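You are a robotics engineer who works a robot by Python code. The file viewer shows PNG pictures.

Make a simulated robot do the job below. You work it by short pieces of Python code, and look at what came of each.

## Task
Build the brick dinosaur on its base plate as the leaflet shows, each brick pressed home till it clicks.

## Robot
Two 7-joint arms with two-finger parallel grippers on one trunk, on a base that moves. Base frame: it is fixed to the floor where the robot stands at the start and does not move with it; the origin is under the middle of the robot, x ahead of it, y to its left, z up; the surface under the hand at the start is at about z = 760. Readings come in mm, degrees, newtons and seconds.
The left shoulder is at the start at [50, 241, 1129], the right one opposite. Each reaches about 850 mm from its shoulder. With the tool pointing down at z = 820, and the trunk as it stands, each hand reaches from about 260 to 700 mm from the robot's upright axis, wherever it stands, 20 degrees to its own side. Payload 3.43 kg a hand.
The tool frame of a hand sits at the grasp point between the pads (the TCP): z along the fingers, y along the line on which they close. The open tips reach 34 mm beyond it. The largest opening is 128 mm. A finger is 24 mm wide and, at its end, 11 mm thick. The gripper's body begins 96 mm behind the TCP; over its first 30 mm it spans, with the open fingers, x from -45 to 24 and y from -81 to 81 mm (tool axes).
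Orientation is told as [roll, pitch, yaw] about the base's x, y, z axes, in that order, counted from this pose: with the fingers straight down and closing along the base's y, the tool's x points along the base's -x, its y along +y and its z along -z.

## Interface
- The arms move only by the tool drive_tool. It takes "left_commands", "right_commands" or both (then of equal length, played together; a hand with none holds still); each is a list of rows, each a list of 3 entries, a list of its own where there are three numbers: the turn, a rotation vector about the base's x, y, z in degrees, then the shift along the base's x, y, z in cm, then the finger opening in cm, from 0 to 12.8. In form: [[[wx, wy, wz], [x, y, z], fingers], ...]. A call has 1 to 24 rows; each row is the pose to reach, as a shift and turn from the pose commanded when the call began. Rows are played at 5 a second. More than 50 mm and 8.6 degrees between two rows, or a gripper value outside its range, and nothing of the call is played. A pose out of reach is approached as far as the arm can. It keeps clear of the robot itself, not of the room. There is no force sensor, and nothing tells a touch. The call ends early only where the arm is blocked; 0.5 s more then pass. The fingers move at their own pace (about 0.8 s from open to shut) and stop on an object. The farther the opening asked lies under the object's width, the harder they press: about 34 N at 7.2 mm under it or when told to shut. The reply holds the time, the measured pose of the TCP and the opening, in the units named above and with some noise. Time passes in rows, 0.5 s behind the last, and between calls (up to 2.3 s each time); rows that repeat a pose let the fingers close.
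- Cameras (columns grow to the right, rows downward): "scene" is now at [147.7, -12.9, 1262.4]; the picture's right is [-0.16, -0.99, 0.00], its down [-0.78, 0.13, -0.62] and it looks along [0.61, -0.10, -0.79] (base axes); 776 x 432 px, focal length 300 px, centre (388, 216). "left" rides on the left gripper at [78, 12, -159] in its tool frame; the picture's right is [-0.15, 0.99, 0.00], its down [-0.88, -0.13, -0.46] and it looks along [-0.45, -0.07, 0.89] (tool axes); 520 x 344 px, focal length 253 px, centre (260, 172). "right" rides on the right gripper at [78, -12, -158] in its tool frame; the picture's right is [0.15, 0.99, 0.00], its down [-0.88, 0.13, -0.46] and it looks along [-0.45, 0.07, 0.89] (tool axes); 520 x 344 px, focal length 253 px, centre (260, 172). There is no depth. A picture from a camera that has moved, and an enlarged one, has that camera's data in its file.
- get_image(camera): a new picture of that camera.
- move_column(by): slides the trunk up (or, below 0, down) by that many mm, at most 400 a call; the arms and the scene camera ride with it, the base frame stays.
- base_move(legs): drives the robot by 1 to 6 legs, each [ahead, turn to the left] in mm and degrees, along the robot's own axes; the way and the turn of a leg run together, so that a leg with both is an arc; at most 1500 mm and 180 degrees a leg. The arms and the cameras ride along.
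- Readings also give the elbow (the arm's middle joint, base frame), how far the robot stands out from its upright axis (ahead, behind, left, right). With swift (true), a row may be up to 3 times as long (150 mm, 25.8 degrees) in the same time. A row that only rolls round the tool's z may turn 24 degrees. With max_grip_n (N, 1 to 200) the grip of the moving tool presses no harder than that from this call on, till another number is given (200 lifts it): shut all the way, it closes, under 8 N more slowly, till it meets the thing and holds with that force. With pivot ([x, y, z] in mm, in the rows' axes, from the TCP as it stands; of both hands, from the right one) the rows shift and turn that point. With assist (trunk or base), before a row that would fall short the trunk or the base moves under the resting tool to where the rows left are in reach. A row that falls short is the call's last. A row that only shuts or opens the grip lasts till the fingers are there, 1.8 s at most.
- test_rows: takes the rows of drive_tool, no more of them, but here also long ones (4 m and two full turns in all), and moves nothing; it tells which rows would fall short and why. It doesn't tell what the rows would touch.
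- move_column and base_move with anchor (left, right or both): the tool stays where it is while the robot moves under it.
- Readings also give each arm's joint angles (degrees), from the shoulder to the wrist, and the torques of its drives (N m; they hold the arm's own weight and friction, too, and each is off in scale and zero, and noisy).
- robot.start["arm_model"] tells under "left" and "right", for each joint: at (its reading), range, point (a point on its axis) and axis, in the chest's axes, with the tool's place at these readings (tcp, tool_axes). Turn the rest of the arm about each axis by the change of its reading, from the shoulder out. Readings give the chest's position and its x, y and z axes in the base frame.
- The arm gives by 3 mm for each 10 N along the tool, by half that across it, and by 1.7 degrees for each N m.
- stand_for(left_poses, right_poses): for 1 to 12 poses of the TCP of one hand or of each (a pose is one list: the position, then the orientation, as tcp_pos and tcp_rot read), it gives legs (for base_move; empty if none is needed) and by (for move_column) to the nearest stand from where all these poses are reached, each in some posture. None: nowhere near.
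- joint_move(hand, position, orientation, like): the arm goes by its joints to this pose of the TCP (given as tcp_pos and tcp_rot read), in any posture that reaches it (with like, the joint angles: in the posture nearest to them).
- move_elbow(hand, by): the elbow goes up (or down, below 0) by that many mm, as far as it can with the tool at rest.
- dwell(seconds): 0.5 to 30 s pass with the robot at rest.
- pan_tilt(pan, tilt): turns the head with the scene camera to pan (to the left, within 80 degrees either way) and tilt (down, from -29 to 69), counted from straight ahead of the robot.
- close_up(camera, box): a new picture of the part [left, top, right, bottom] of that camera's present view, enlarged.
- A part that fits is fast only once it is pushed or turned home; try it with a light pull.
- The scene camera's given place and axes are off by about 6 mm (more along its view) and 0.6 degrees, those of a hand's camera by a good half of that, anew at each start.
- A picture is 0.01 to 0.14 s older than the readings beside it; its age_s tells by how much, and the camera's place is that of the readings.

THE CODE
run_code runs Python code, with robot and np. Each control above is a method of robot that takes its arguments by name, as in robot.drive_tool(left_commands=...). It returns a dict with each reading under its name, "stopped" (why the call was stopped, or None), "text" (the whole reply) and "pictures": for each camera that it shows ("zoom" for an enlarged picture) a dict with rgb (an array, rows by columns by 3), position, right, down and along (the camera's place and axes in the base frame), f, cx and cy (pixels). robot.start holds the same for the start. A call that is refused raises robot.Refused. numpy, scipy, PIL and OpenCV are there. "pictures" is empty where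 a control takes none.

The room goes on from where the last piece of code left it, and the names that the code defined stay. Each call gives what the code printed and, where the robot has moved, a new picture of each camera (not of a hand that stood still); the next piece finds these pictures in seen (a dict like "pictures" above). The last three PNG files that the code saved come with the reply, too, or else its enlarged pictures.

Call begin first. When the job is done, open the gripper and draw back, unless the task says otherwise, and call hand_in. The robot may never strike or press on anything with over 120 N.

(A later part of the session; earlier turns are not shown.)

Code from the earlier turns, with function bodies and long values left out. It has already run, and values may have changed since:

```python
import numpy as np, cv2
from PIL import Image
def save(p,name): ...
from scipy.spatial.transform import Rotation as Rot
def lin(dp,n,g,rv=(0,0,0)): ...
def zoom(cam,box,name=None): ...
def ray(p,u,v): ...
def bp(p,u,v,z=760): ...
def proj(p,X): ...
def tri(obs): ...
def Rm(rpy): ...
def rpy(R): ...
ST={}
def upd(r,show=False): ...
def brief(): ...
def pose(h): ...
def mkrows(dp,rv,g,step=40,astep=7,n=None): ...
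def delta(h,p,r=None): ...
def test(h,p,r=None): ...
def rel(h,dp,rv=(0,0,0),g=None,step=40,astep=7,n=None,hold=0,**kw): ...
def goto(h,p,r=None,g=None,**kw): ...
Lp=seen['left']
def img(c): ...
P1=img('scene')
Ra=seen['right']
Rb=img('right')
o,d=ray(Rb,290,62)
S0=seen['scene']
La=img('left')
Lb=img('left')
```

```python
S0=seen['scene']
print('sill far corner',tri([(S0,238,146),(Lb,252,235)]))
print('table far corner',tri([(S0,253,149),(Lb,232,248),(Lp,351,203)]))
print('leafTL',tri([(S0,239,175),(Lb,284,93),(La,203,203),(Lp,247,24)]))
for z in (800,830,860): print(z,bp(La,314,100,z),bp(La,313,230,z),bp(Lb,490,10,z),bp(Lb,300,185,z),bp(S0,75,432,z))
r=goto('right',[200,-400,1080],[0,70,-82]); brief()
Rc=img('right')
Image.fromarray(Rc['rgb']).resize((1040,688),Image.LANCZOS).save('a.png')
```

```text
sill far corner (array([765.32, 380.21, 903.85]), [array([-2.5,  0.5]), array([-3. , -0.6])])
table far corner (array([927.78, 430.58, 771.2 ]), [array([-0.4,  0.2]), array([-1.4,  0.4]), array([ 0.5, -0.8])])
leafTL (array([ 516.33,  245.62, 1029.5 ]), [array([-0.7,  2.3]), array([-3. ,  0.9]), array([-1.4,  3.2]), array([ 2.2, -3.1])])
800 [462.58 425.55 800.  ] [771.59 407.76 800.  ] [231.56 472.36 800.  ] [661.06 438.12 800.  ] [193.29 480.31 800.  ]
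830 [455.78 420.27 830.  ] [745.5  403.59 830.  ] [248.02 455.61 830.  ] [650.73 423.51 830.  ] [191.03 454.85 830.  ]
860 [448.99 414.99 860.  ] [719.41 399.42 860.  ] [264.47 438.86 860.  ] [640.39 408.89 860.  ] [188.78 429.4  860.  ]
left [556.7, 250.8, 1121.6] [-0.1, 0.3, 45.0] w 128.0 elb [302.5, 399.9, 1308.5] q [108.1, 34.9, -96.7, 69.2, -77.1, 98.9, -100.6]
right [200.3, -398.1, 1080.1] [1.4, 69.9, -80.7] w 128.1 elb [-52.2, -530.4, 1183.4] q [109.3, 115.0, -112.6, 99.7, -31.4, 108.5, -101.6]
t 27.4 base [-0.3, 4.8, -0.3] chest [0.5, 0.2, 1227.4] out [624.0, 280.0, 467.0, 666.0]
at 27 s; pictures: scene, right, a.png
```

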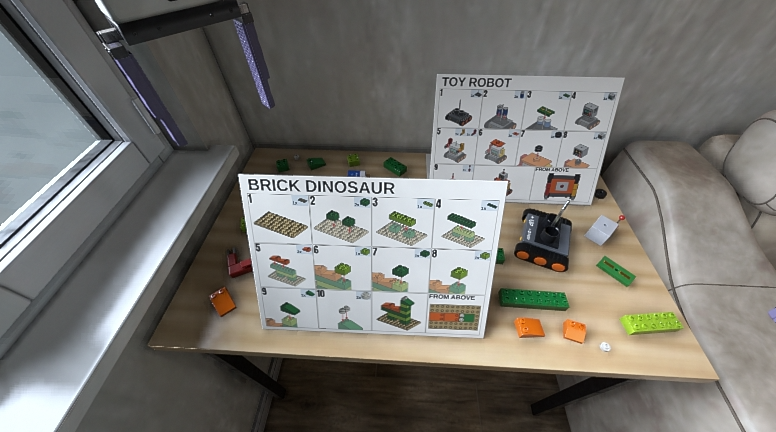

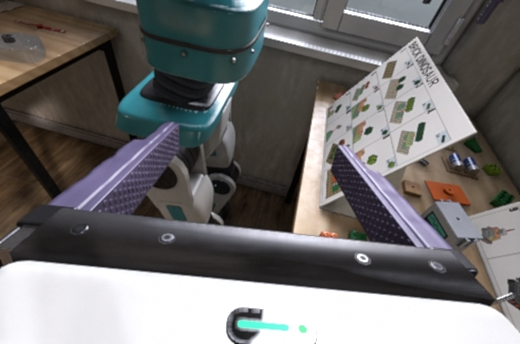

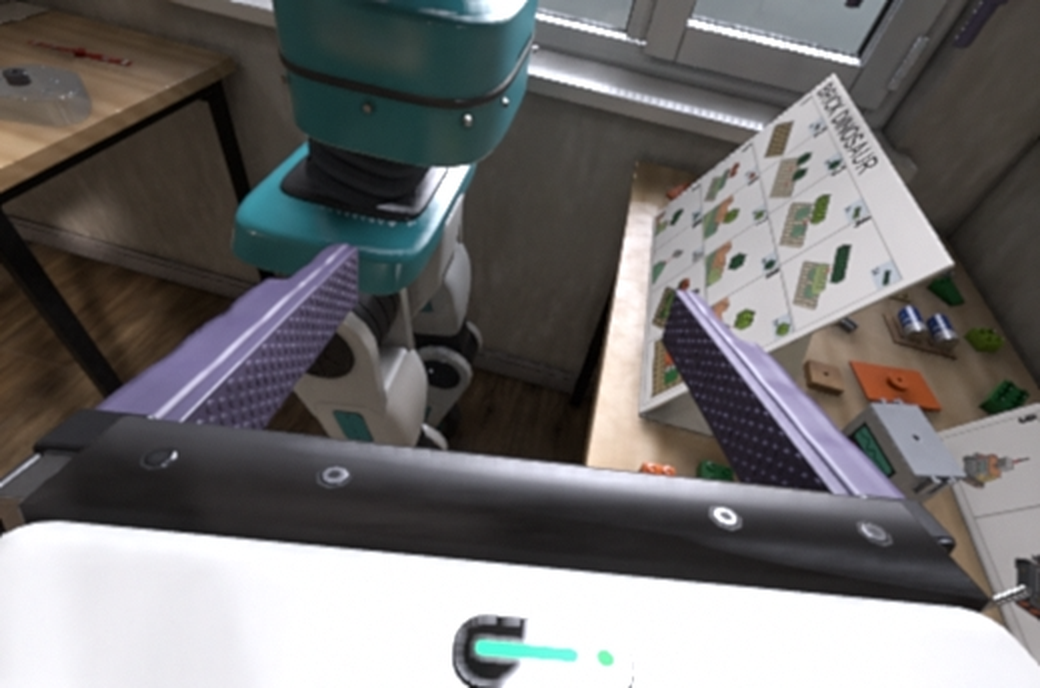

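```python
print(tri([(Rb,242,54),(Rc,234,60)]),tri([(Rb,201,37),(Rc,183,54)]),tri([(Rb,272,47),(Rc,253,51)]))
print('pelvisFR',tri([(Ra,277,24),(Rb,212,119),(Rc,200,146)]))
print('pelvisRR',tri([(Rb,159,80),(Rc,118,118)]))
print('pelvisFL',tri([(Rb,290,62),(Rc,237,84)]))
print('hip',tri([(Ra,237,20),(Rb,180,133),(Rc,165,177)]))
print('table edge',bp(Rc,294,230),bp(Rc,318,82),bp(Rb,263,230),bp(Ra,140,200))
print('leaf',tri([(Rb,463,228),(Rc,476,133),(S0,505,182)]),tri([(Rc,417,37),(S0,239,175),(Lp,247,24)]))
AM=robot.start['arm_model']
def fk(h,q):
    m=AM[h];pts=[np.array(p,float) for p in m['point']]+[np.array(m['tcp'],float)]
    ax=[np.array(a,float)/np.linalg.norm(a) for a in m['axis']]
    Rt=np.array(m['tool_axes']).T
    for i in range(7):
        R=Rot.from_rotvec(ax[i]*np.radians(q[i]-m['at'][i])).as_matrix()
        for j in range(i+1,8): pts[j]=pts[i]+R@(pts[j]-pts[i])
        for j in range(i+1,7): ax[j]=R@ax[j]
        Rt=R@Rt
    return np.array(pts),Rt
p,Rt=fk('left',ST['left_joint angles']); print(p+ST['chest position'],rpy(Rt),ST['left_tcp_pos'],ST['left_tcp_rot'])
```

```text
(array([ 113.55, -126.21, 1025.94]), [array([0.1, 0.7]), array([-0.3, -0.6])]) (array([  34.13, -139.1 , 1022.04]), [array([0.1, 0.4]), array([-0.2, -0.3])]) (array([ 133.57,  -72.21, 1024.71]), [array([0.1, 0.8]), array([-0.3, -0.7])])
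pelvisFR (array([  52.43, -135.65,  832.76]), [array([-1.9,  0.6]), array([2.4, 0.8]), array([-1.6, -1.6])])
pelvisRR (array([-100.23, -158.32,  869.11]), [array([-0.8, -1.8]), array([1.4, 1.9])])
pelvisFL (array([ 58.25, 160.8 , 833.02]), [array([0.2, 3.2]), array([-1.1, -2.8])])
hip (array([  -2.78, -200.11,  791.42]), [array([0.6, 4.9]), array([-1.2,  0.7]), array([-2.5, -4.5])])
table edge [ 290.51 -238.88  760.  ] [320.65 432.58 760.  ] [ 291.86 -238.97  760.  ] [ 285.43 -544.48  760.  ]
leaf (array([ 487.64, -181.79, 1034.26]), [array([-0.1,  0.6]), array([ 7.7, -2.6]), array([-1.1,  5.5])]) (array([ 513.67,  244.85, 1027.58]), [array([ 5. , -0.7]), array([-0.3,  4.3]), array([ 1.1, -6. ])])
[[  50.5   176.9  1227.4 ]
 [  50.5   241.3  1227.4 ]
 [ 123.02  294.53 1251.12]
 [ 303.64  402.41 1307.77]
 [ 392.42  365.33 1326.65]
 [ 558.81  251.47 1357.62]
 [ 558.58  251.27 1302.62]
 [ 557.49  250.78 1121.62]] [ 0.1   0.36 44.96] [556.7, 250.8, 1121.6] [-0.1, 0.3, 45.0]
at 27 s; pictures: none, as the robot has not moved
```

```python
print('window',[bp(La,405,150,z) for z in (860,890)],[bp(La,432,50,z) for z in (860,890)])
r=goto('left',[420,120,1200],[0,0,30]); brief()
r=upd(robot.base_move(legs=[[0,15],[80,0],[0,-60]])); brief()
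```

```text
window [array([560.59, 571.4 , 860.  ]), array([545.84, 554.95, 890.  ])] [array([401.12, 593.26, 860.  ]), array([397.75, 575.26, 890.  ])]
left [423.9, 119.6, 1200.4] [0.2, -0.4, 30.0] w 128.0 elb [296.4, 378.7, 1361.1] q [117.9, 30.0, -88.4, 94.3, -64.6, 103.5, -82.4]
right [200.5, -398.1, 1080.3] [1.1, 69.8, -80.7] w 128.1 elb [-53.6, -530.8, 1183.6] q [109.3, 114.7, -112.9, 99.6, -31.6, 108.5, -101.9]
t 29.0 base [-0.3, 4.8, -0.3] chest [1.1, 0.3, 1229.0] out [477.0, 280.0, 439.0, 665.0]
left [465.2, -190.6, 1201.0] [0.4, -0.1, -14.9] w 128.0 elb [557.3, 82.9, 1359.2] q [117.7, 30.0, -88.2, 94.0, -64.5, 103.6, -83.0]
right [-56.9, -404.0, 1080.6] [0.6, 69.8, -125.9] w 128.1 elb [-330.2, -319.9, 1183.1] q [109.1, 114.8, -112.8, 99.6, -31.5, 108.5, -101.7]
t 33.6 base [80.6, 17.3, -44.6] chest [78.6, 21.2, 1229.4] out [477.0, 280.0, 439.0, 665.0]
at 34 s; pictures: scene, right, left
```

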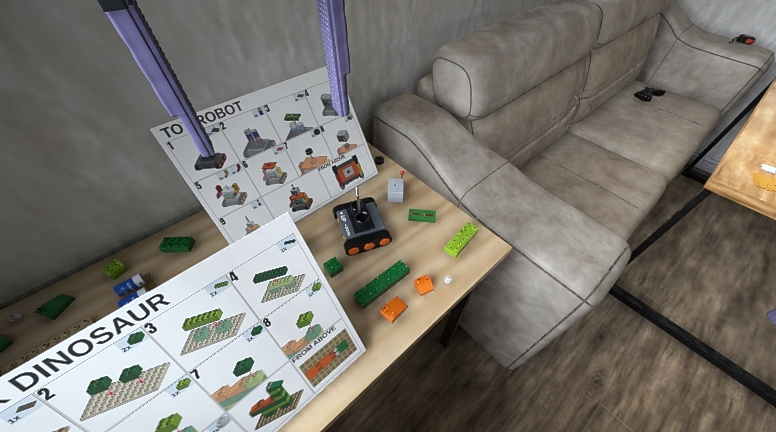

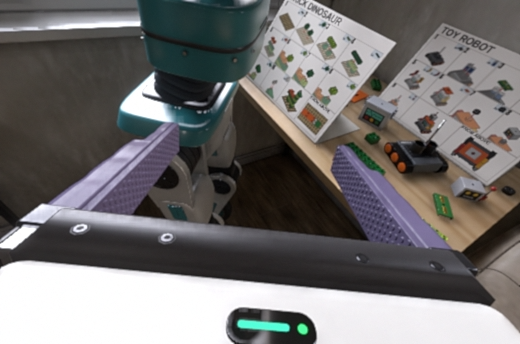

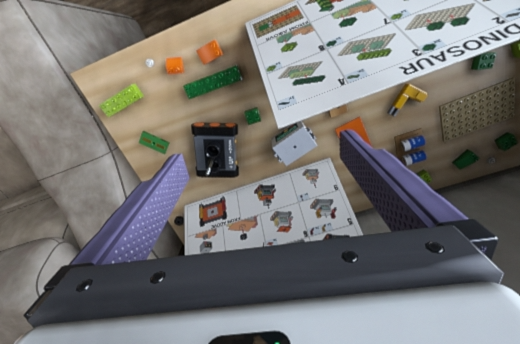

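```python
r=goto('left',[620,60,1200],[0,0,20]); brief()
print(test('right',[260,-380,1020],[0,68,-88]))
r=goto('right',[260,-380,1020],[0,68,-88]); brief()
Rd=img('right')
z=zoom('right',[160,20,380,200],'a.png')
```

```text
left [621.2, 58.2, 1198.2] [-0.3, 0.2, 19.9] w 128.0 elb [543.0, 315.5, 1298.4] q [135.7, 74.8, -104.7, 103.9, -70.4, 115.2, -83.5]
right [-57.2, -404.2, 1080.3] [0.6, 69.8, -125.9] w 128.1 elb [-332.2, -319.4, 1185.9] q [109.1, 114.8, -112.9, 99.6, -31.5, 108.5, -101.9]
t 35.7 base [80.6, 17.3, -44.6] chest [77.0, 20.8, 1230.3] out [440.0, 280.0, 598.0, 666.0]
every row is in reach
left [622.0, 58.3, 1198.8] [-0.2, 0.0, 19.9] w 128.0 elb [542.5, 316.1, 1298.0] q [135.6, 74.6, -104.6, 103.9, -70.5, 115.4, -83.3]
right [260.2, -376.6, 1020.3] [0.1, 68.2, -87.5] w 128.1 elb [12.9, -489.9, 1220.5] q [89.9, 36.4, -115.3, 64.8, -17.2, 99.0, -119.2]
t 37.9 base [80.6, 17.3, -44.6] chest [76.6, 21.0, 1230.3] out [619.0, 280.0, 597.0, 480.0]
at 38 s; pictures: scene, right, left, a.png
```

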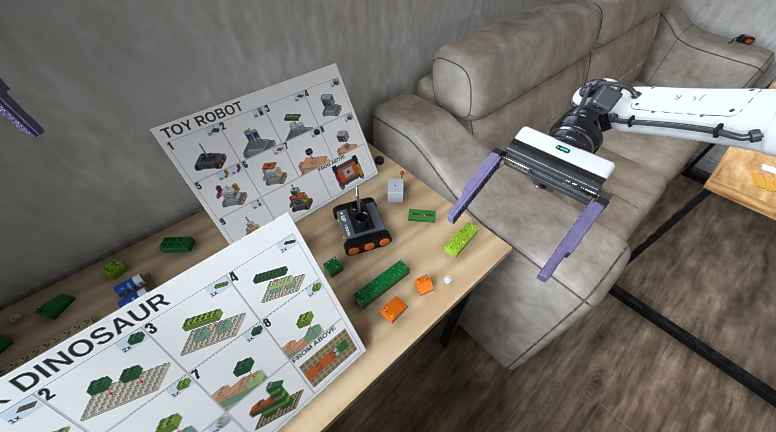

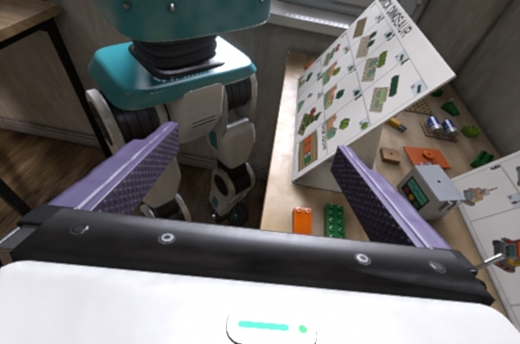

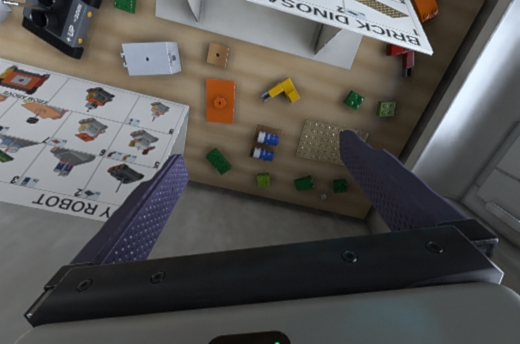

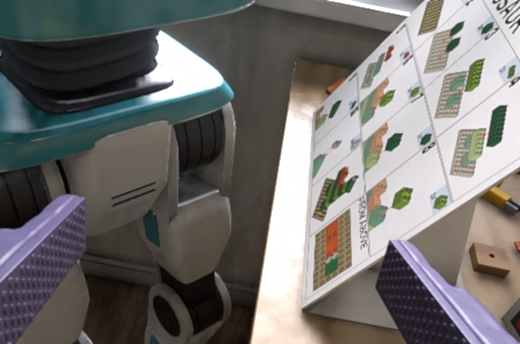

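```python
def armpts(h):
    p,_=fk(h,ST[h+'_joint angles']); A=np.array(ST['chest axes']).T
    return p@A.T+np.array(ST['chest position'])
LT=np.linspace([488,-182,1034],[515,246,1030],40)
def clear(h='left'):
    p=armpts(h);out=[]
    for a,b in((1,3),(3,5),(5,7)):
        s=np.linspace(p[a],p[b],30); out.append(round(float(np.min(np.linalg.norm(s[:,None]-LT[None],axis=2)))))
    return out
def b(h='left'):
    print(h,ST[h+'_tcp_pos'],ST[h+'_tcp_rot'],'w',ST[h+'_grip_width'],'elb',ST[h+'_elbow'],'q',ST[h+'_joint angles'],'clr',clear(h),'t',ST['t'])
print(test('left',[720,250,1150],[0,0,90]))
r=goto('left',[720,250,1150],[0,0,90]); b()
print(test('left',[730,250,900],[0,0,90]))
r=goto('left',[730,250,1000],[0,0,90]); b()
```

```text
left hand would fall short: row 4, 5, 6, 7, 8, 9, 10, 11 (row 4: joint 1, 6 at its end (1 is at the shoulder); short by 3.0 mm and 1.0 degrees; another posture of the arm reaches the last pose; with assist the robot looks for a place from which the rows are in reach)
['left hand out of reach, approached as far as the arm can: row 5 (row 5: joint 1, 6 at its end (1 is at the shoulder); short by 21.0 mm and 6.0 degrees)']
left [657.1, 127.0, 1181.2] [-0.2, 0.3, 45.5] w 128.0 elb [515.2, 354.6, 1281.6] q [170.4, 81.5, -142.4, 100.9, -75.1, 115.0, -72.2] clr [253, 278, 213] t 39.2
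left hand would fall short: row 1, 2 (row 1: joint 1, 6 at its end (1 is at the shoulder); short by 10.0 mm and 1.0 degrees; another posture of the arm reaches the last pose; with assist the robot looks for a place from which the rows are in reach)
['left hand out of reach, approached as far as the arm can: row 1 (row 1: joint 1, 6 at its end (1 is at the shoulder); short by 21.0 mm and 4.0 degrees)']
left [663.0, 131.5, 1172.6] [0.2, 0.3, 47.6] w 128.0 elb [515.0, 357.7, 1278.3] q [169.8, 82.6, -142.6, 100.6, -76.6, 115.0, -71.2] clr [249, 273, 210] t 39.6
at 40 s; pictures: scene, left
```

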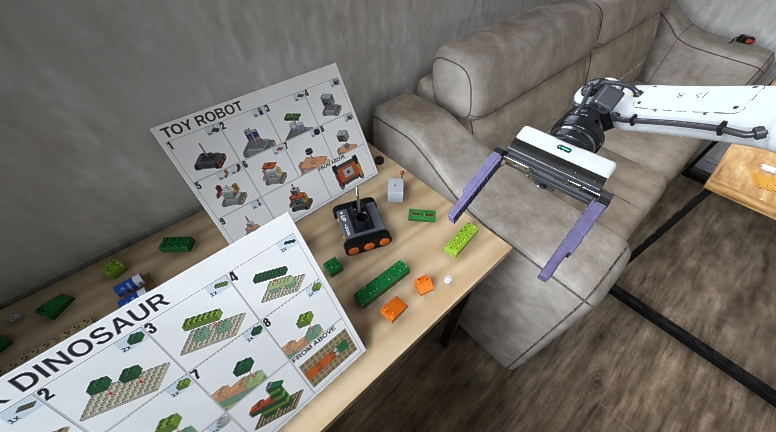

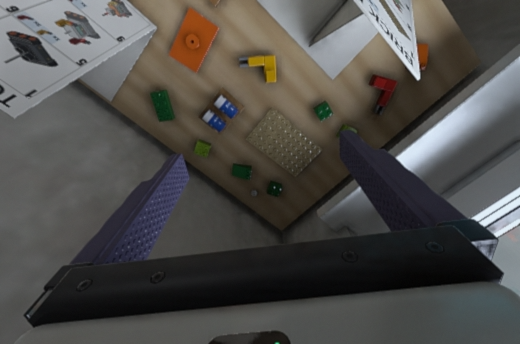

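```python
from scipy.optimize import least_squares
def ik_all(h,p,r,chest=None,head=None,n=40,seed=0):
    chest=np.array(ST['chest position'] if chest is None else chest,float)
    head=ST['robot x, y, heading'][2] if head is None else head
    A=Rot.from_euler('z',head,degrees=True).as_matrix()
    pl=A.T@(np.array(p,float)-chest); Rl=A.T@(r if np.ndim(r)==2 else Rm(r))
    rg=np.array(AM[h]['range']);rng=np.random.default_rng(seed);out=[]
    for k in range(n):
        q0=rng.uniform(rg[:,0],rg[:,1])
        def f(q):
            P,Rt=fk(h,q); return np.r_[P[7]-pl,3*Rot.from_matrix(Rt@Rl.T).as_rotvec(degrees=True)]
        s=least_squares(f,q0,bounds=(rg[:,0],rg[:,1]),max_nfev=40)
        if np.linalg.norm(s.fun)<1:
            P,_=fk(h,s.x);P=P@A.T+chest
            out.append((s.x,P[3],np.min(np.minimum(s.x-rg[:,0],rg[:,1]-s.x))))
    return out
import time;t0=time.time()
for p in ([733,260,810],[733,260,960]):
    o=ik_all('left',p,[0,0,90],n=25); o.sort(key=lambda a:-a[1][2])
    print(p,time.time()-t0)
    for q,e,m in o: print(np.round(q),np.round(e),round(m))
print(test('left',[670,130,1080],[0,0,47]))
```

```text
[733, 260, 810] 5.268273591995239
[ -63.  129.  -26.   79.    9.   28. -109.] [ 582.  211. 1301.] 3
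[ -66.  133.  -30.   79.   22.   29. -118.] [ 586.  189. 1298.] 0
[-51. 114. -16.  79. 141. -33. 103.] [ 560.  287. 1290.] 15
[ 111.   90. -147.   79.  -82.   55.  -59.] [ 512.  369. 1218.] 0
[  53.   13.   90.   79.  127.   91. -137.] [ 516.   52. 1053.] 24
[ 42.  14.  79.  79. -39. -99.  51.] [ 493.   82. 1014.] 16
[   4.   35.   41.   79. -157.  105.  -87.] [439. 268. 985.] 7
[   7.   32.   44.   79. -162.  107.  -90.] [440. 252. 979.] 2
[733, 260, 960] 11.089304685592651
[ -37.  143.  -47.   89.   10.   41. -110.] [ 535.  191. 1411.] 4
[153.  46. 138.  89. 164. -41.  89.] [ 522.  249. 1409.] 0
[ -43.  147.  -50.   89.   23.   42. -119.] [ 541.  161. 1405.] 0
[ 123.   25.  121.   89.   50.   52. -136.] [ 553.   95. 1372.] 26
[ 49. 103. -65.  89.  99. -75. 122.] [ 477.  398. 1270.] 40
[ 98.  15. 102.  89. -98. -76.  32.] [ 562.   23. 1265.] 38
[ -17.   65.   39.   89. -116.  108.  -63.] [ 470.  375. 1110.] 7
[  61.   16.   74.   89.  -59. -112.   39.] [ 542.   52. 1093.] 3
[ -11.   61.   39.   89.   59. -112.  115.] [ 471.  363. 1092.] 3
[ -11.   61.   39.   89. -121.  112.  -65.] [ 471.  363. 1091.] 3
every row is in reach
at 40 s; pictures: scene
```

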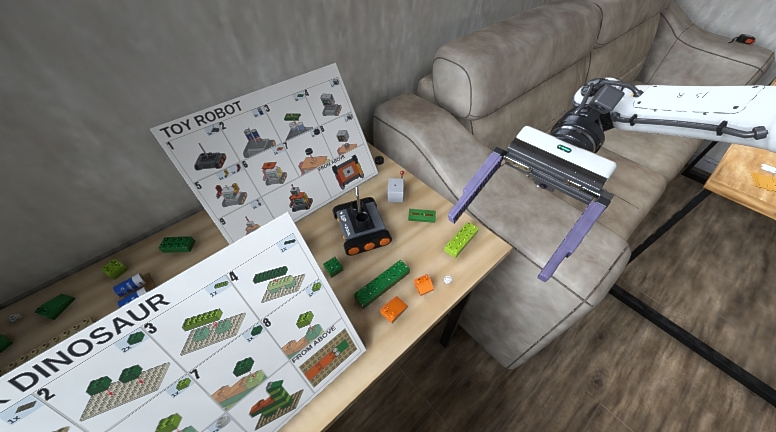

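```python
def rv(w,t): return Rot.from_rotvec(np.array(w)*t).as_matrix()
def sub1(w,a,bb):
    a=a-w*(w@a);bb=bb-w*(w@bb); return np.arctan2(w@np.cross(a,bb),a@bb)
def dec3(ws,R):
    w1,w2,w3=ws;u=w3;v=R@w3;c=w1@w2
    al=(c*(w2@u)-w1@v)/(c*c-1);be=(c*(w1@v)-w2@u)/(c*c-1);n=np.cross(w1,w2)
    g2=(1-al*al-be*be-2*al*be*c)/(n@n)
    if g2<0: return []
    out=[]
    for s in(1,-1):
        z=al*w1+be*w2+s*np.sqrt(g2)*n
        t2=sub1(w2,u,z);t1=sub1(w1,z,v)
        R3=(rv(w1,t1)@rv(w2,t2)).T@R
        out.append((t1,t2,sub1(w3,w2,R3@w2)))
    return out
def ik(h,p,r,base=None,cz=None,nsw=72):
    if base is None: chest=np.array(ST['chest position']);head=ST['robot x, y, heading'][2]
    else: chest=np.array([base[0],base[1],cz or 1229.]);head=base[2]
    A=rv([0,0,1],np.radians(head))
    m=AM[h];P=np.array(m['point']);W=np.array(m['axis']);W=W/np.linalg.norm(W,axis=1)[:,None];at=np.array(m['at']);rg=np.array(m['range'])
    Rt0=np.array(m['tool_axes']).T
    Rl=A.T@(r if np.ndim(r)==2 else Rm(r));pl=A.T@(np.array(p,float)-chest)
    dR=Rl@Rt0.T; wr=pl+dR@(P[5]-np.array(m['tcp']))
    S=P[1];d=np.linalg.norm(wr-S)
    q4s=np.linspace(2,144,285);ws=P[3]+Rot.from_rotvec(np.radians(q4s-at[3])[:,None]*W[3]).apply(P[5]-P[3]);ds=np.linalg.norm(ws-S,axis=1)
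    i0=np.argmax(ds)
    if d>ds[i0] or d<ds[-1]: return []
    q4=np.interp(-d,-ds[i0:],q4s[i0:]);R4=rv(W[3],np.radians(q4-at[3]));w0=P[3]+R4@(P[5]-P[3])-S
    n=(wr-S)/d;Ra_=Rot.align_vectors([n],[w0/np.linalg.norm(w0)])[0].as_matrix()
    out=[]
    for sw in np.linspace(0,2*np.pi,nsw,endpoint=False):
        Rs=rv(n,sw)@Ra_;el=S+Rs@(P[3]-S)
        if el[2]<min(S[2],wr[2])-20: continue
        for a in dec3(W[:3],Rs):
            for c in dec3(W[4:],(Rs@R4).T@dR):
                q=at+np.degrees(np.r_[a,0,c]);q[3]=q4
                mid=rg.mean(1);q=(q-mid+180)%360-180+mid
                mg=np.minimum(q-rg[:,0],rg[:,1]-q);mg[3]=min(99,mg[3]*3)
                if mg.min()>0:
                    pts=np.array([S,el,wr,pl])@A.T+chest
                    cl=min(np.min(np.linalg.norm(np.linspace(pts[i],pts[i+1],20)[:,None]-LT[None],axis=2)) for i in range(2))
                    out.append((q,pts[1],mg.min(),cl))
    return out
def best(h,p,r,base=None,cz=None,main=True):
    o=[a for a in ik(h,p,r,base,cz) if a[3]>85 and a[1][1]<470 and (not main or (a[0][2]<0 and a[0][0]>30 and a[0][1]<85 and a[0][5]>0))]
    if not o: return None
    return max(o,key=lambda a:min(a[2],(a[3]-85)/2))
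T={'plate':([733,260,800],90),'plateHi':([733,260,980],90),'gfar':([840,320,797],90),'white':([883,285,797],60),'slope':([853,222,797],100),'lime':([865,112,797],90),'gnear':([619,272,797],90),'limenear':([621,354,797],90),'orL':([421,353,797],60)}
for base,cz in (([200,0,0],1229),([170,20,-15],1229),([150,60,-25],1229),([150,100,-25],1180),([130,120,-40],1229)):
    print(base,cz)
    for k,(p,y) in T.items():
        a=best('left',p,[0,0,y],base,cz)
        print('  ',k,None if a is None else (np.round(a[0]),np.round(a[1]),round(a[2]),round(a[3])))
```

```text
[200, 0, 0] 1229
   plate (array([  79.,   35., -108.,   71.,  -91.,   63.,  -53.]), array([ 507.,  405., 1171.]), 39, 155)
   plateHi (array([ 102.,   41., -111.,   83.,  -79.,   78.,  -51.]), array([ 492.,  431., 1273.]), 36, 255)
   gfar None
   white None
   slope None
   lime None
   gnear (array([  95.,   44., -136.,  101.,  -95.,   48.,  -33.]), array([ 482.,  447., 1235.]), 11, 103)
   limenear None
   orL None
[170, 20, -15] 1229
   plate (array([  72.,   55., -100.,   80.,  -96.,   64.,  -48.]), array([ 521.,  427., 1167.]), 47, 165)
   plateHi (array([ 101.,   62., -107.,   92.,  -85.,   82.,  -46.]), array([ 506.,  453., 1254.]), 33, 254)
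   gfar (array([  74.,   37., -107.,   31.,  -73.,   65.,  -82.]), array([ 565.,  339., 1153.]), 40, 156)
   white None
   slope (array([  76.,   23., -119.,   24.,  -63.,   65.,  -67.]), array([ 580.,  267., 1151.]), 28, 134)
   lime None
   gnear (array([  91.,   66., -131.,  108., -103.,   53.,  -28.]), array([ 490.,  469., 1219.]), 16, 104)
   limenear None
   orL None
[150, 60, -25] 1229
   plate (array([ 69.,  65., -97.,  85., -97.,  63., -42.]), array([ 539.,  444., 1173.]), 50, 176)
   plateHi (array([ 114.,   70., -123.,   97.,  -83.,   79.,  -42.]), array([ 522.,  468., 1270.]), 24, 265)
   gfar (array([ 69.,  51., -95.,  44., -84.,  66., -73.]), array([ 571.,  382., 1153.]), 49, 177)
   white None
   slope (array([  76.,   38., -110.,   38.,  -74.,   64.,  -57.]), array([ 595.,  311., 1160.]), 37, 155)
   lime None
   gnear None
   limenear None
   orL None
[150, 100, -25] 1180
   plate (array([  88.,   61., -114.,   90.,  -91.,   64.,  -36.]), array([ 557.,  467., 1166.]), 33, 186)
   plateHi (array([ 134.,   57., -145.,   96.,  -68.,   74.,  -41.]), array([ 531.,  468., 1293.]), 2, 257)
   gfar (array([  79.,   52., -102.,   53.,  -83.,   69.,  -64.]), array([ 578.,  424., 1136.]), 45, 184)
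   white (array([  81.,   34., -118.,   25.,  -62.,   70., -107.]), array([ 602.,  331., 1129.]), 29, 136)
   slope (array([  84.,   37., -115.,   44.,  -72.,   67.,  -50.]), array([ 602.,  344., 1145.]), 32, 151)
   lime None
   gnear None
   limenear None
   orL None
[130, 120, -40] 1229
   plate (array([ 53.,  79., -83.,  92., -99.,  61., -35.]), array([ 566.,  461., 1183.]), 54, 189)
   plateHi None
   gfar (array([ 59.,  70., -85.,  57., -85.,  64., -64.]), array([ 589.,  420., 1165.]), 51, 200)
   white (array([  69.,   56., -100.,   35.,  -74.,   65., -103.]), array([ 616.,  347., 1157.]), 47, 169)
   slope (array([  72.,   57., -102.,   51.,  -80.,   63.,  -47.]), array([ 618.,  351., 1168.]), 45, 177)
   lime (array([  76.,   36., -113.,   31.,  -68.,   64.,  -58.]), array([ 624.,  242., 1157.]), 34, 149)
   gnear None
   limenear None
   orL None
at 40 s; pictures: none, as the robot has not moved
```

```python
def r2w(p,yaw=0):
    c=ST['chest position'];hd=ST['robot x, y, heading'][2]
    q=rv([0,0,1],np.radians(hd))@np.array([p[0],p[1],0.])
    return [c[0]+q[0],c[1]+q[1],p[2]],[0,0,yaw+hd]
def go(h,p,r=None,g=None,**kw):
    t=test(h,p,r)
    if 'every row' not in t: raise RuntimeError(t)
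    return goto(h,p,r,g,**kw)
p,o=r2w([430,120,1150],45)
print(test('left',p,o))
p2,o2=r2w([330,-330,1150],0); print(test('right',p2,o2))
```

```text
every row is in reach
every row is in reach
at 40 s; pictures: scene
```

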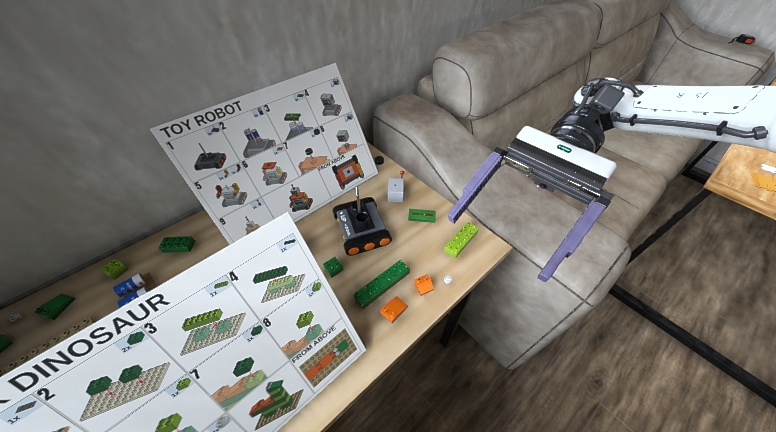

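```python
r=go('right',p2,o2); b('right')
r=go('left',p,o); b()
print(ST['stands out'])
```

```text
right [82.7, -449.0, 1148.9] [-0.1, 0.1, -44.7] w 128.1 elb [-209.1, -448.4, 1299.0] q [136.8, 74.1, -110.1, 121.0, -66.2, 105.2, -132.0] clr [577, 600, 501] t 42.5
left [467.3, -197.0, 1146.9] [0.0, 0.0, 0.2] w 128.0 elb [539.1, 92.5, 1392.8] q [127.2, 29.1, -109.4, 98.6, -58.5, 86.2, -72.5] clr [288, 351, 117] t 45.1
[496.0, 280.0, 443.0, 600.0]
at 45 s; pictures: scene, right, left
```

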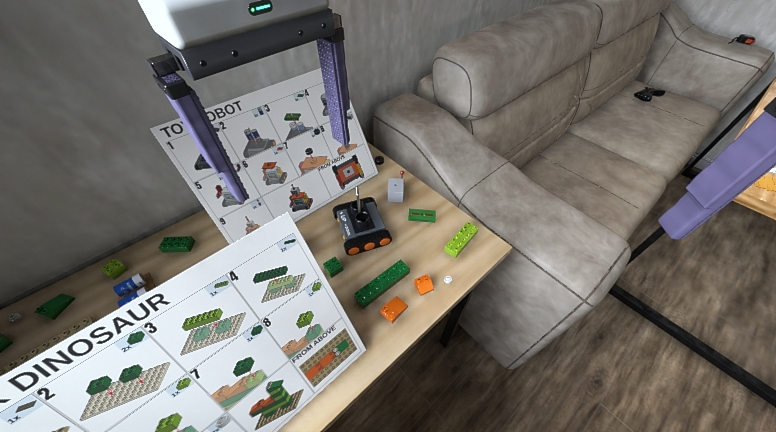

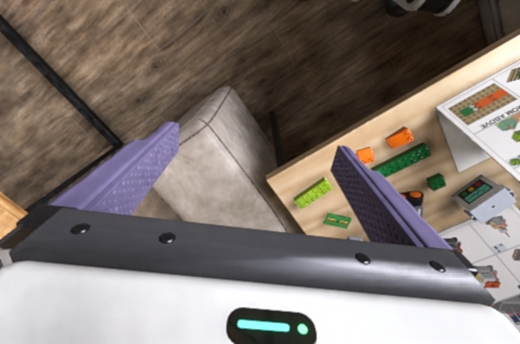

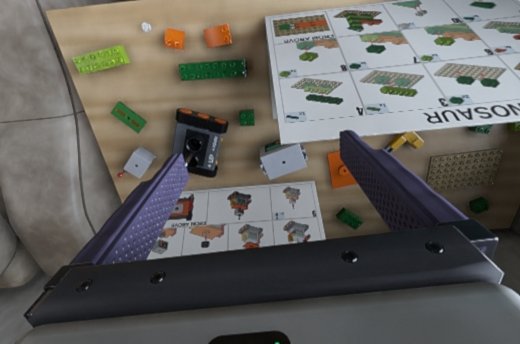

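```python
r=upd(robot.base_move(legs=[[0,54.6],[77,0],[0,-32]])); brief()
r=upd(robot.pan_tilt(pan=35,tilt=45))
```

```text
left [597.6, -12.1, 1148.1] [-0.2, -0.2, 23.3] w 128.0 elb [547.3, 282.4, 1393.7] q [127.9, 29.2, -110.3, 98.8, -58.1, 85.6, -72.8]
right [341.0, -397.1, 1147.8] [-0.1, 0.1, -21.7] w 128.1 elb [76.7, -507.5, 1299.4] q [136.6, 74.2, -109.9, 121.1, -66.3, 105.2, -132.0]
t 50.5 base [154.4, 32.7, -21.3] chest [154.9, 34.4, 1228.8] out [496.0, 280.0, 443.0, 601.0]
at 52 s; pictures: scene, right, left
```

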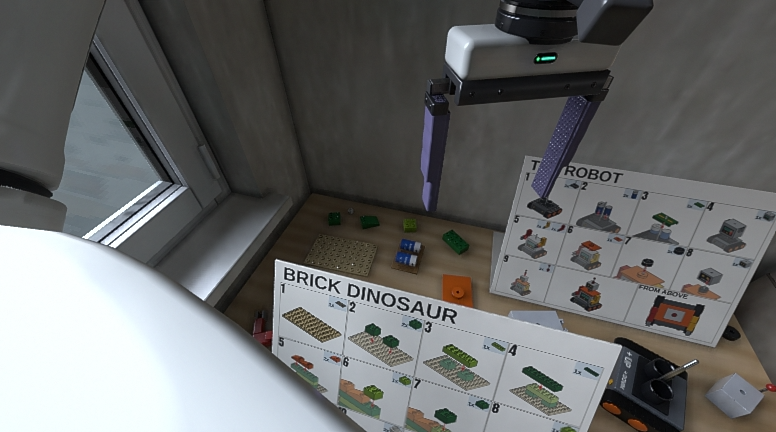

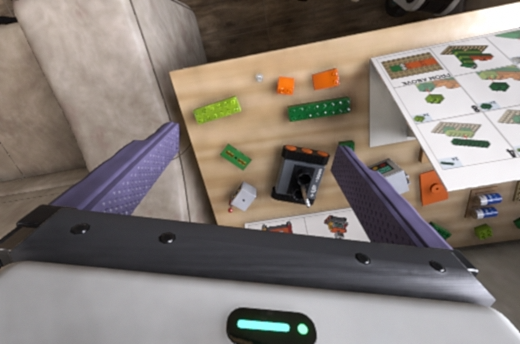

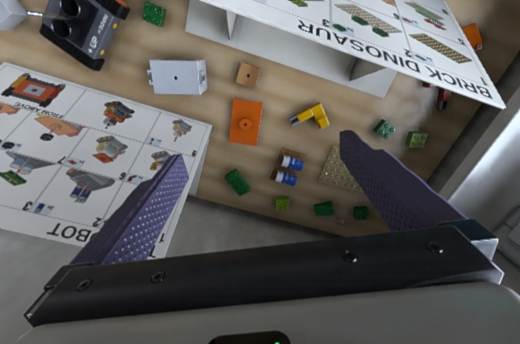

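```python
r=go('left',[700,130,1110],[0,0,90]); b()
r=go('left',[733,220,1000],[0,0,90]); b()
```

```text
left [699.9, 129.6, 1110.1] [0.0, 0.2, 89.8] w 128.0 elb [534.1, 379.5, 1361.5] q [129.3, 48.0, -123.7, 95.1, -65.1, 85.5, -30.4] clr [285, 337, 208] t 54.4
left [733.1, 219.9, 999.5] [0.0, -0.3, 90.1] w 128.0 elb [528.9, 433.7, 1291.4] q [116.0, 61.2, -124.0, 93.9, -78.4, 78.7, -40.6] clr [268, 272, 221] t 55.7
at 56 s; pictures: scene, left
```

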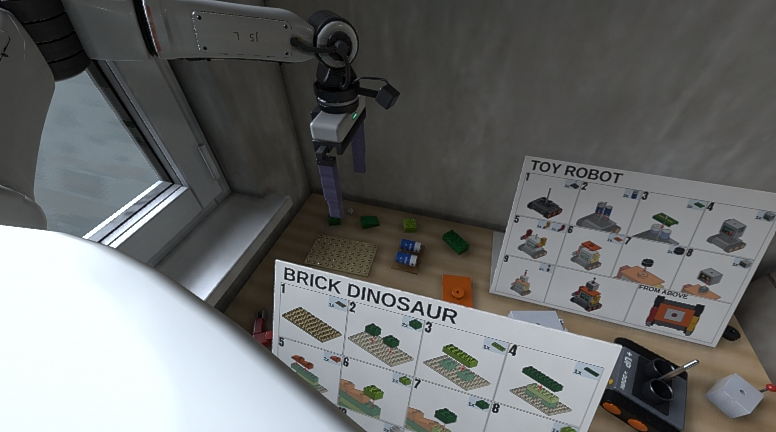

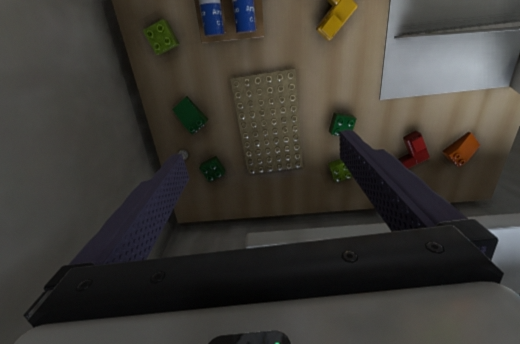

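```python
Ld=seen['left'];S1=seen['scene']
print('sill corner',tri([(Ld,246,235),(S1,291,196),(Lb,252,235),(S0,238,146)]))
print('sill edge',[ (bp(Ld,500,216,z),bp(Ld,300,231,z)) for z in (850,870)])
r=go('left',[733,250,880],[0,0,90]); b()
z=zoom('left',[170,20,370,200],'a.png')
print({k:v for k,v in z.items() if k!='rgb'}, z['rgb'].shape)
r=robot.get_image(camera='left');print(r.keys())
```

```text
sill corner (array([778.05, 384.59, 890.66]), [array([0.4, 6.7]), array([0.2, 1.8]), array([-4.7,  0. ]), array([-0.6,  1.6])])
sill edge [(array([400.35, 426.6 , 850.  ]), array([700.11, 411.82, 850.  ])), (array([421.43, 408.17, 870.  ]), array([701.66, 394.36, 870.  ]))]
left [730.6, 251.0, 881.3] [0.2, 0.2, 90.1] w 128.0 elb [534.8, 435.7, 1244.6] q [100.7, 63.2, -124.9, 91.1, -85.1, 64.7, -43.2] clr [248, 208, 217] t 57.0
{'position': array([ 720.1,  173.2, 1039.3]), 'right': array([-0.99,  0.15,  0.  ]), 'down': array([0.13, 0.88, 0.45]), 'along': array([ 0.06,  0.45, -0.89]), 'f': 483.0, 'cx': 240.9, 'cy': 290.5, 'age_s': 0.019} (344, 520, 3)
dict_keys(['stopped', 'text', 'taken', 'pictures'])
at 57 s; pictures: scene, left, a.png
```

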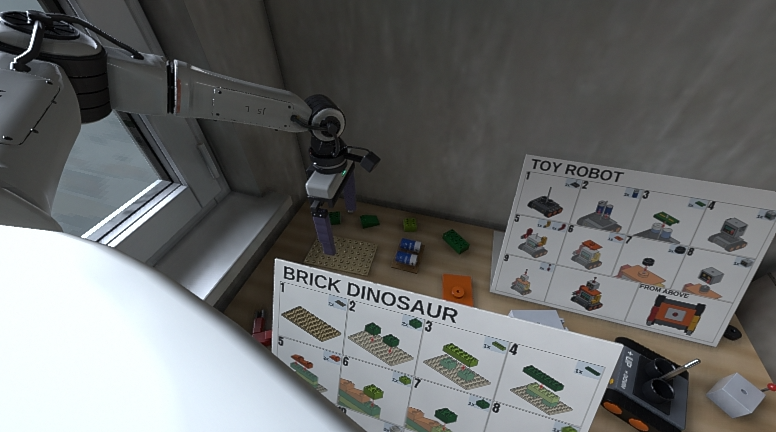

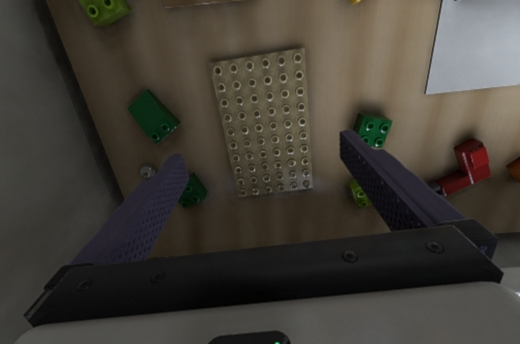

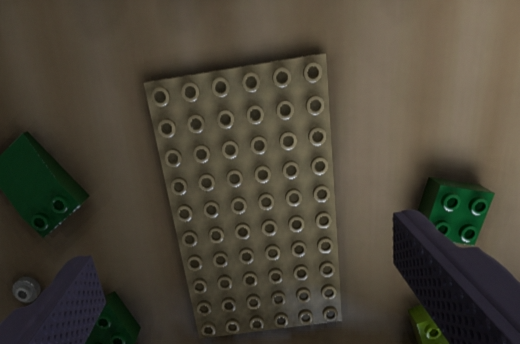

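```python
zs=[]
for i in range(14):
    r=upd(robot.dwell(seconds=0.5))
    z=zoom('left',[220,50,306,107])
    g=cv2.cvtColor(z['rgb'],cv2.COLOR_RGB2GRAY).astype(np.float32);zs.append(g)
    sh,_=cv2.phaseCorrelate(zs[0],g,cv2.createHanningWindow(g.shape[::-1],cv2.CV_32F))
    print(ST['t'],ST['left_tcp_pos'],ST['left_tcp_rot'],ST['chest position'],z['position'],np.round(np.array(sh)*280/z['f'],2), z['f'])
save(z,'a.png'); print(z['right'].tolist(),z['along'].tolist())
```

```text
57.5 [730.6, 250.8, 881.3] [0.1, 0.2, 90.1] [154.6, 35.6, 1225.6] [ 719.9  173.  1039.3] [-0.  0.] 1525.2
58.0 [730.7, 250.8, 881.4] [0.1, 0.2, 90.1] [154.7, 35.6, 1225.6] [ 720.   173.  1039.4] [ 0.12 -0.05] 1525.2
58.5 [730.7, 250.8, 881.4] [0.1, 0.2, 90.1] [154.7, 35.6, 1225.6] [ 720.   173.  1039.4] [ 0.13 -0.07] 1525.2
59.0 [730.7, 250.8, 881.4] [0.1, 0.2, 90.1] [154.7, 35.6, 1225.6] [ 719.9  173.  1039.4] [ 0.08 -0.05] 1525.2
59.5 [730.7, 250.8, 881.4] [0.1, 0.2, 90.1] [154.7, 35.6, 1225.6] [ 719.9  173.  1039.4] [ 0.08 -0.02] 1525.2
60.0 [730.7, 250.8, 881.4] [0.1, 0.2, 90.1] [154.7, 35.6, 1225.6] [ 719.9  173.  1039.4] [ 0.1  -0.02] 1525.2
60.5 [730.7, 250.8, 881.4] [0.1, 0.2, 90.1] [154.7, 35.6, 1225.6] [ 719.9  173.  1039.4] [ 0.09 -0.03] 1525.2
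61.0 [730.6, 250.8, 881.4] [0.1, 0.2, 90.1] [154.7, 35.6, 1225.6] [ 719.9  173.  1039.4] [ 0.08 -0.03] 1525.2
61.5 [730.7, 250.8, 881.4] [0.1, 0.2, 90.1] [154.7, 35.6, 1225.6] [ 719.9  173.  1039.4] [ 0.09 -0.04] 1525.2
62.1 [730.7, 250.8, 881.4] [0.1, 0.2, 90.1] [154.7, 35.6, 1225.6] [ 719.9  173.  1039.4] [ 0.11 -0.05] 1525.2
62.6 [730.7, 250.8, 881.4] [0.1, 0.2, 90.1] [154.7, 35.6, 1225.6] [ 719.9  173.  1039.4] [ 0.11 -0.04] 1525.2
63.1 [730.6, 250.8, 881.4] [0.1, 0.2, 90.1] [154.7, 35.6, 1225.6] [ 719.9  173.  1039.4] [ 0.11 -0.05] 1525.2
63.6 [730.6, 250.8, 881.4] [0.1, 0.2, 90.1] [154.7, 35.6, 1225.6] [ 719.9  173.  1039.4] [ 0.11 -0.05] 1525.2
64.1 [730.6, 250.8, 881.4] [0.1, 0.2, 90.1] [154.7, 35.6, 1225.6] [ 719.9  173.  1039.4] [ 0.1  -0.05] 1525.2
[-0.9895, 0.1447, 0.0006] [0.0652, 0.4495, -0.8908]
at 64 s; pictures: scene, a.png
```

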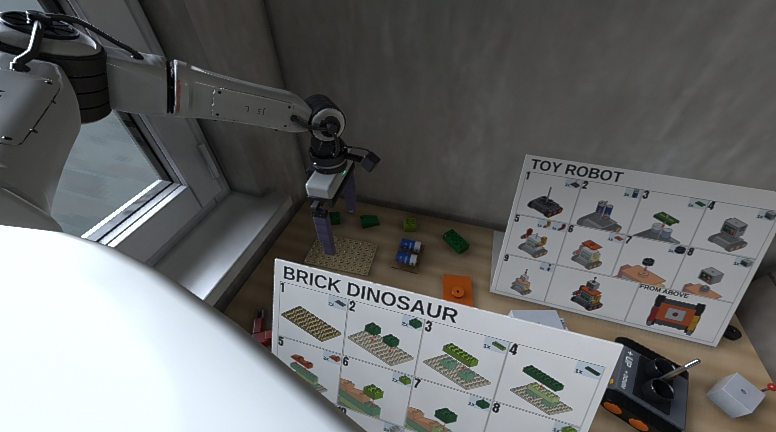

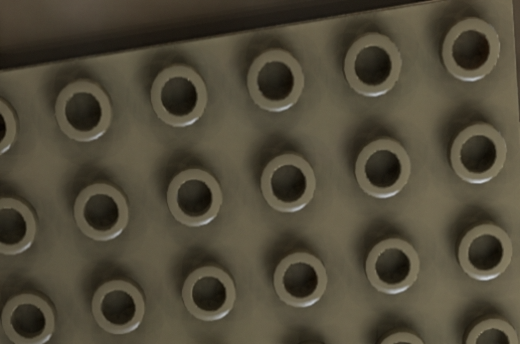

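```python
def shot(h,X,size=None,half=None):
    """zoomed picture around world point X (half = mm half-height of the view)"""
    p0,Rt=pose(h)
    if h=='scene': pass
    full=img(h); uv=proj(full,X)[0]
    d=(np.array(X)-full['position'])@full['along']
    hh=max(29,half*full['f']/d);hw=hh*520/344
    hw=min(hw,259);hh=min(hh,171)
    u=np.clip(uv[0],hw,520-hw);v=np.clip(uv[1],hh,344-hh)
    z=zoom(h,[int(round(u-hw)),int(round(v-hh)),int(round(u+hw)),int(round(v+hh))])
    z=dict(z);z['tcp']=p0;z['R']=Rt;z['full']=full
    return z
CAL=[]
def calshot():
    upd(robot.dwell(seconds=0.5))
    z=shot('left',[733,260,770],half=75);CAL.append(z);b()
calshot()
for p,o in (([733,290,830],[0,0,90]),([733,250,900],[0,0,135]),([720,260,880],[0,0,180]),([733,260,900],[0,0,45]),([750,250,880],[0,0,5]),([733,260,900],[0,15,90]),([733,260,900],[0,-15,90]),([733,260,900],[12,0,90]),([733,260,960],[0,0,90])):
    go('left',p,o);calshot()
ims=[cv2.resize(z['rgb'],(390,258)) for z in CAL]
ims+= [ims[0]*0]*2
save(np.vstack([np.hstack(ims[i*4:i*4+4]) for i in range(3)]),'a.png')
```

```text
left [730.6, 250.8, 881.4] [0.1, 0.2, 90.1] w 128.0 elb [531.5, 437.2, 1245.2] q [100.7, 63.3, -124.9, 91.2, -85.2, 64.6, -43.1] clr [248, 208, 216] t 64.6
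left [735.3, 289.4, 829.6] [-0.1, -0.1, 90.1] w 128.0 elb [528.6, 438.4, 1222.5] q [93.4, 64.2, -125.6, 85.3, -85.5, 57.7, -49.1] clr [240, 197, 224] t 65.9
left [732.4, 251.9, 897.5] [0.2, 0.2, 134.7] w 128.0 elb [522.8, 440.1, 1240.3] q [99.1, 65.1, -118.8, 92.1, -86.7, 69.2, 1.6] clr [248, 214, 217] t 68.2
left [720.4, 256.9, 882.7] [-0.3, -0.2, -179.7] w 128.0 elb [523.3, 448.0, 1237.2] q [99.4, 66.2, -121.8, 94.1, -87.7, 66.9, 48.1] clr [248, 202, 206] t 70.6
left [734.7, 260.7, 899.2] [0.2, 0.1, 44.9] w 128.0 elb [520.1, 447.5, 1231.4] q [100.6, 66.1, -119.3, 91.8, -86.0, 70.5, -89.9] clr [245, 216, 219] t 75.5
left [749.5, 250.7, 879.5] [0.1, -0.1, 4.9] w 128.0 elb [538.0, 432.0, 1223.1] q [95.7, 62.4, -116.9, 86.9, -86.1, 68.3, -130.4] clr [234, 210, 233] t 77.5
left [732.3, 260.4, 899.5] [-0.1, 15.1, 90.1] w 128.0 elb [492.2, 475.9, 1223.5] q [95.6, 73.9, -114.5, 89.9, -74.9, 62.5, -58.6] clr [256, 227, 221] t 81.1
left [733.7, 259.4, 900.1] [-0.1, -14.9, 90.2] w 128.0 elb [547.1, 412.3, 1238.5] q [98.8, 57.5, -119.6, 91.3, -94.5, 80.0, -34.2] clr [236, 206, 217] t 83.0
left [732.0, 258.9, 900.3] [12.0, 0.2, 89.7] w 128.0 elb [544.0, 419.5, 1226.5] q [94.2, 59.7, -113.6, 77.8, -75.9, 80.4, -54.2] clr [232, 228, 238] t 84.6
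left [731.2, 262.6, 959.8] [0.1, -0.3, 90.1] w 128.0 elb [512.5, 455.9, 1247.6] q [103.7, 68.9, -113.0, 94.5, -86.1, 79.8, -44.2] clr [258, 245, 218] t 86.0
at 86 s; pictures: scene, left, a.png
```

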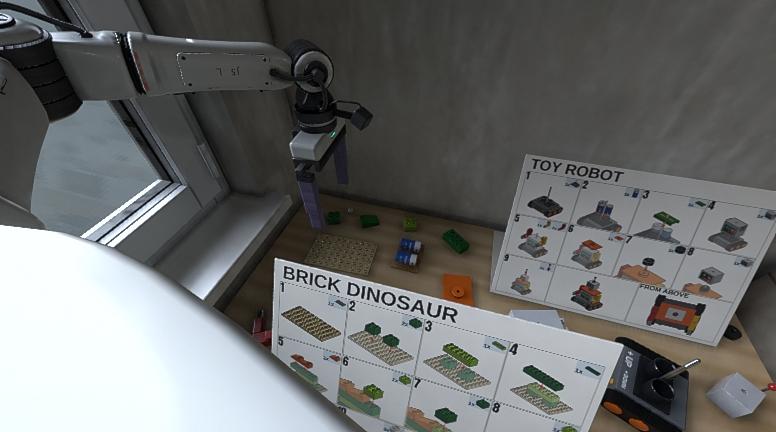

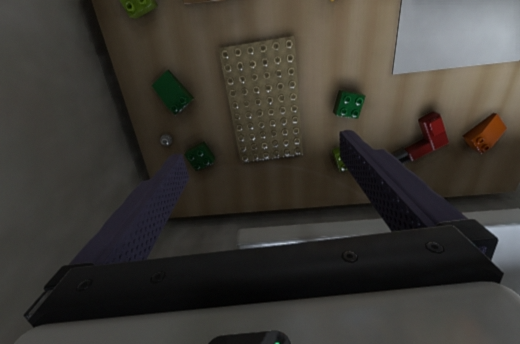

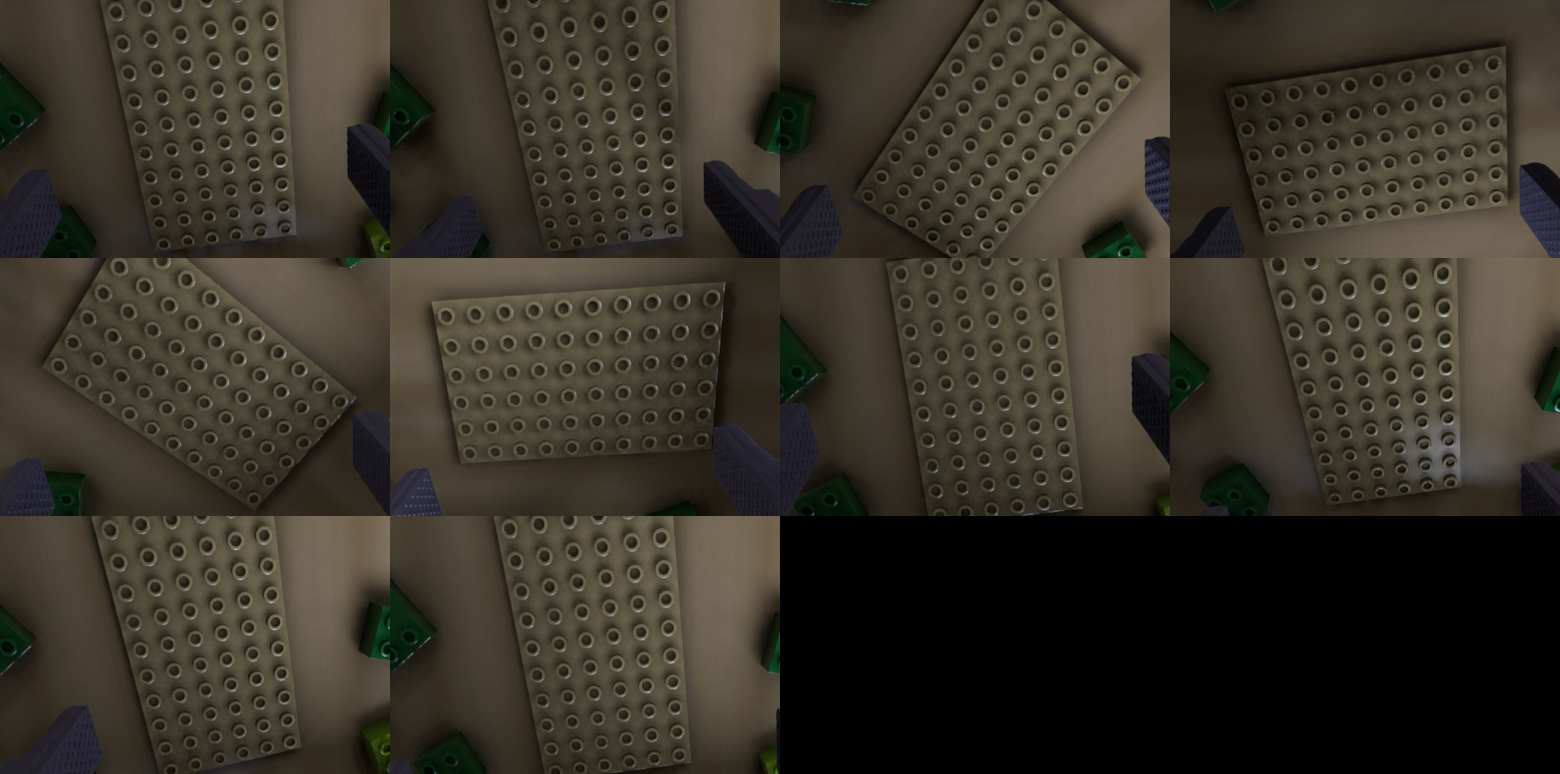

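```python
from scipy.ndimage import map_coordinates, gaussian_filter
def gray(p):
    if 'g' not in p:
        p['g']=np.log(p['rgb'].astype(float).sum(2)/3+8)
    return p['g']
def samp(p,X,G_=None):
    uv=proj(p,X.reshape(-1,3)); G_=gray(p) if G_ is None else G_
    v=map_coordinates(G_,[uv[:,1]-OFF,uv[:,0]-OFF],order=1,mode='constant',cval=np.nan)
    return v.reshape(X.shape[:-1])
OFF=0.5
def rect(p,c,z,half=(60,95),res=0.25):
    xs=np.arange(half[0],-half[0],-res)+c[0];ys=np.arange(half[1],-half[1],-res)+c[1]
    X=np.stack(np.broadcast_arrays(xs[:,None],ys[None],z),-1).astype(float)
    uv=proj(p,X.reshape(-1,3)).reshape(len(xs),len(ys),2)-OFF
    return cv2.remap(p['rgb'],uv[...,0].astype(np.float32),uv[...,1].astype(np.float32),cv2.INTER_CUBIC)
def ringscore(p,C,rin,rout,E=None,d=0.45):
    # C: (n,3) centres
    th=np.linspace(0,2*np.pi,32,endpoint=False)
    E=np.eye(3)[:2] if E is None else E
    U=np.cos(th)[:,None]*E[0]+np.sin(th)[:,None]*E[1]
    f=lambda r: samp(p,C[:,None]+r*U[None])
    a=f(rin+d)-f(rin-d);c=f(rout-d)-f(rout+d)
    return np.tanh(a/0.5).mean(1)+0.6*np.tanh(c/0.5).mean(1)
def findring(p,c,rin=3.0,rout=4.7,rad=4,E=None):
    c=np.array(c,float);E=np.eye(3)[:2] if E is None else E
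    for R_,st in((rad,0.4),(0.45,0.1),(0.1,0.025)):
        g=np.arange(-R_,R_+1e-6,st);D=np.stack(np.meshgrid(g,g),-1).reshape(-1,2)@E
        s=ringscore(p,c+D,rin,rout,E)
        if np.all(np.isnan(s)): return None,0
        i=np.nanargmax(s);c=c+D[i]
    return c,s[i]
def grid(pl,nx=10,ny=6,P=16.):
    x,y,z,a=pl[:4];u=np.array([np.cos(np.radians(a)),np.sin(np.radians(a)),0]);v=np.array([-u[1],u[0],0])
    return np.array([[x,y,z]+u*P*(i-(nx-1)/2)+v*P*(j-(ny-1)/2) for i in range(nx) for j in range(ny)])
PL=[733,260,770,91]
ims=[]
for z in CAL:
    im=rect(z,PL,770,res=0.5)
    for X in grid(PL): cv2.circle(im,(int((PL[1]+95-X[1])*2),int((PL[0]+60-X[0])*2)),1,(255,0,0),-1)
    ims.append(im)
ims+=[ims[0]*0]*2
save((np.vstack([np.hstack(ims[i*4:i*4+4]) for i in range(3)])*1.6).clip(0,255).astype(np.uint8),'a.png')
c,s=findring(CAL[3],grid(PL)[27],rad=7);print(c,s)
th=np.linspace(0,6.28,60);print([(r_,round(float(np.mean(samp(CAL[3],c+r_*np.c_[np.cos(th),np.sin(th),0*th]))),2)) for r_ in np.arange(2,6,0.2).round(1)])
```

```text
[726.39 248.71 770.  ] 1.2175628231878823
[(np.float64(2.0), 3.57), (np.float64(2.2), 3.56), (np.float64(2.4), 3.62), (np.float64(2.6), 3.78), (np.float64(2.8), 4.01), (np.float64(3.0), 4.22), (np.float64(3.2), 4.38), (np.float64(3.4), 4.46), (np.float64(3.6), 4.49), (np.float64(3.8), 4.5), (np.float64(4.0), 4.5), (np.float64(4.2), 4.48), (np.float64(4.4), 4.44), (np.float64(4.6), 4.34), (np.float64(4.8), 4.22), (np.float64(5.0), 4.12), (np.float64(5.2), 4.07), (np.float64(5.4), 4.08), (np.float64(5.6), 4.13), (np.float64(5.8), 4.16)]
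at 86 s; pictures: a.png
```

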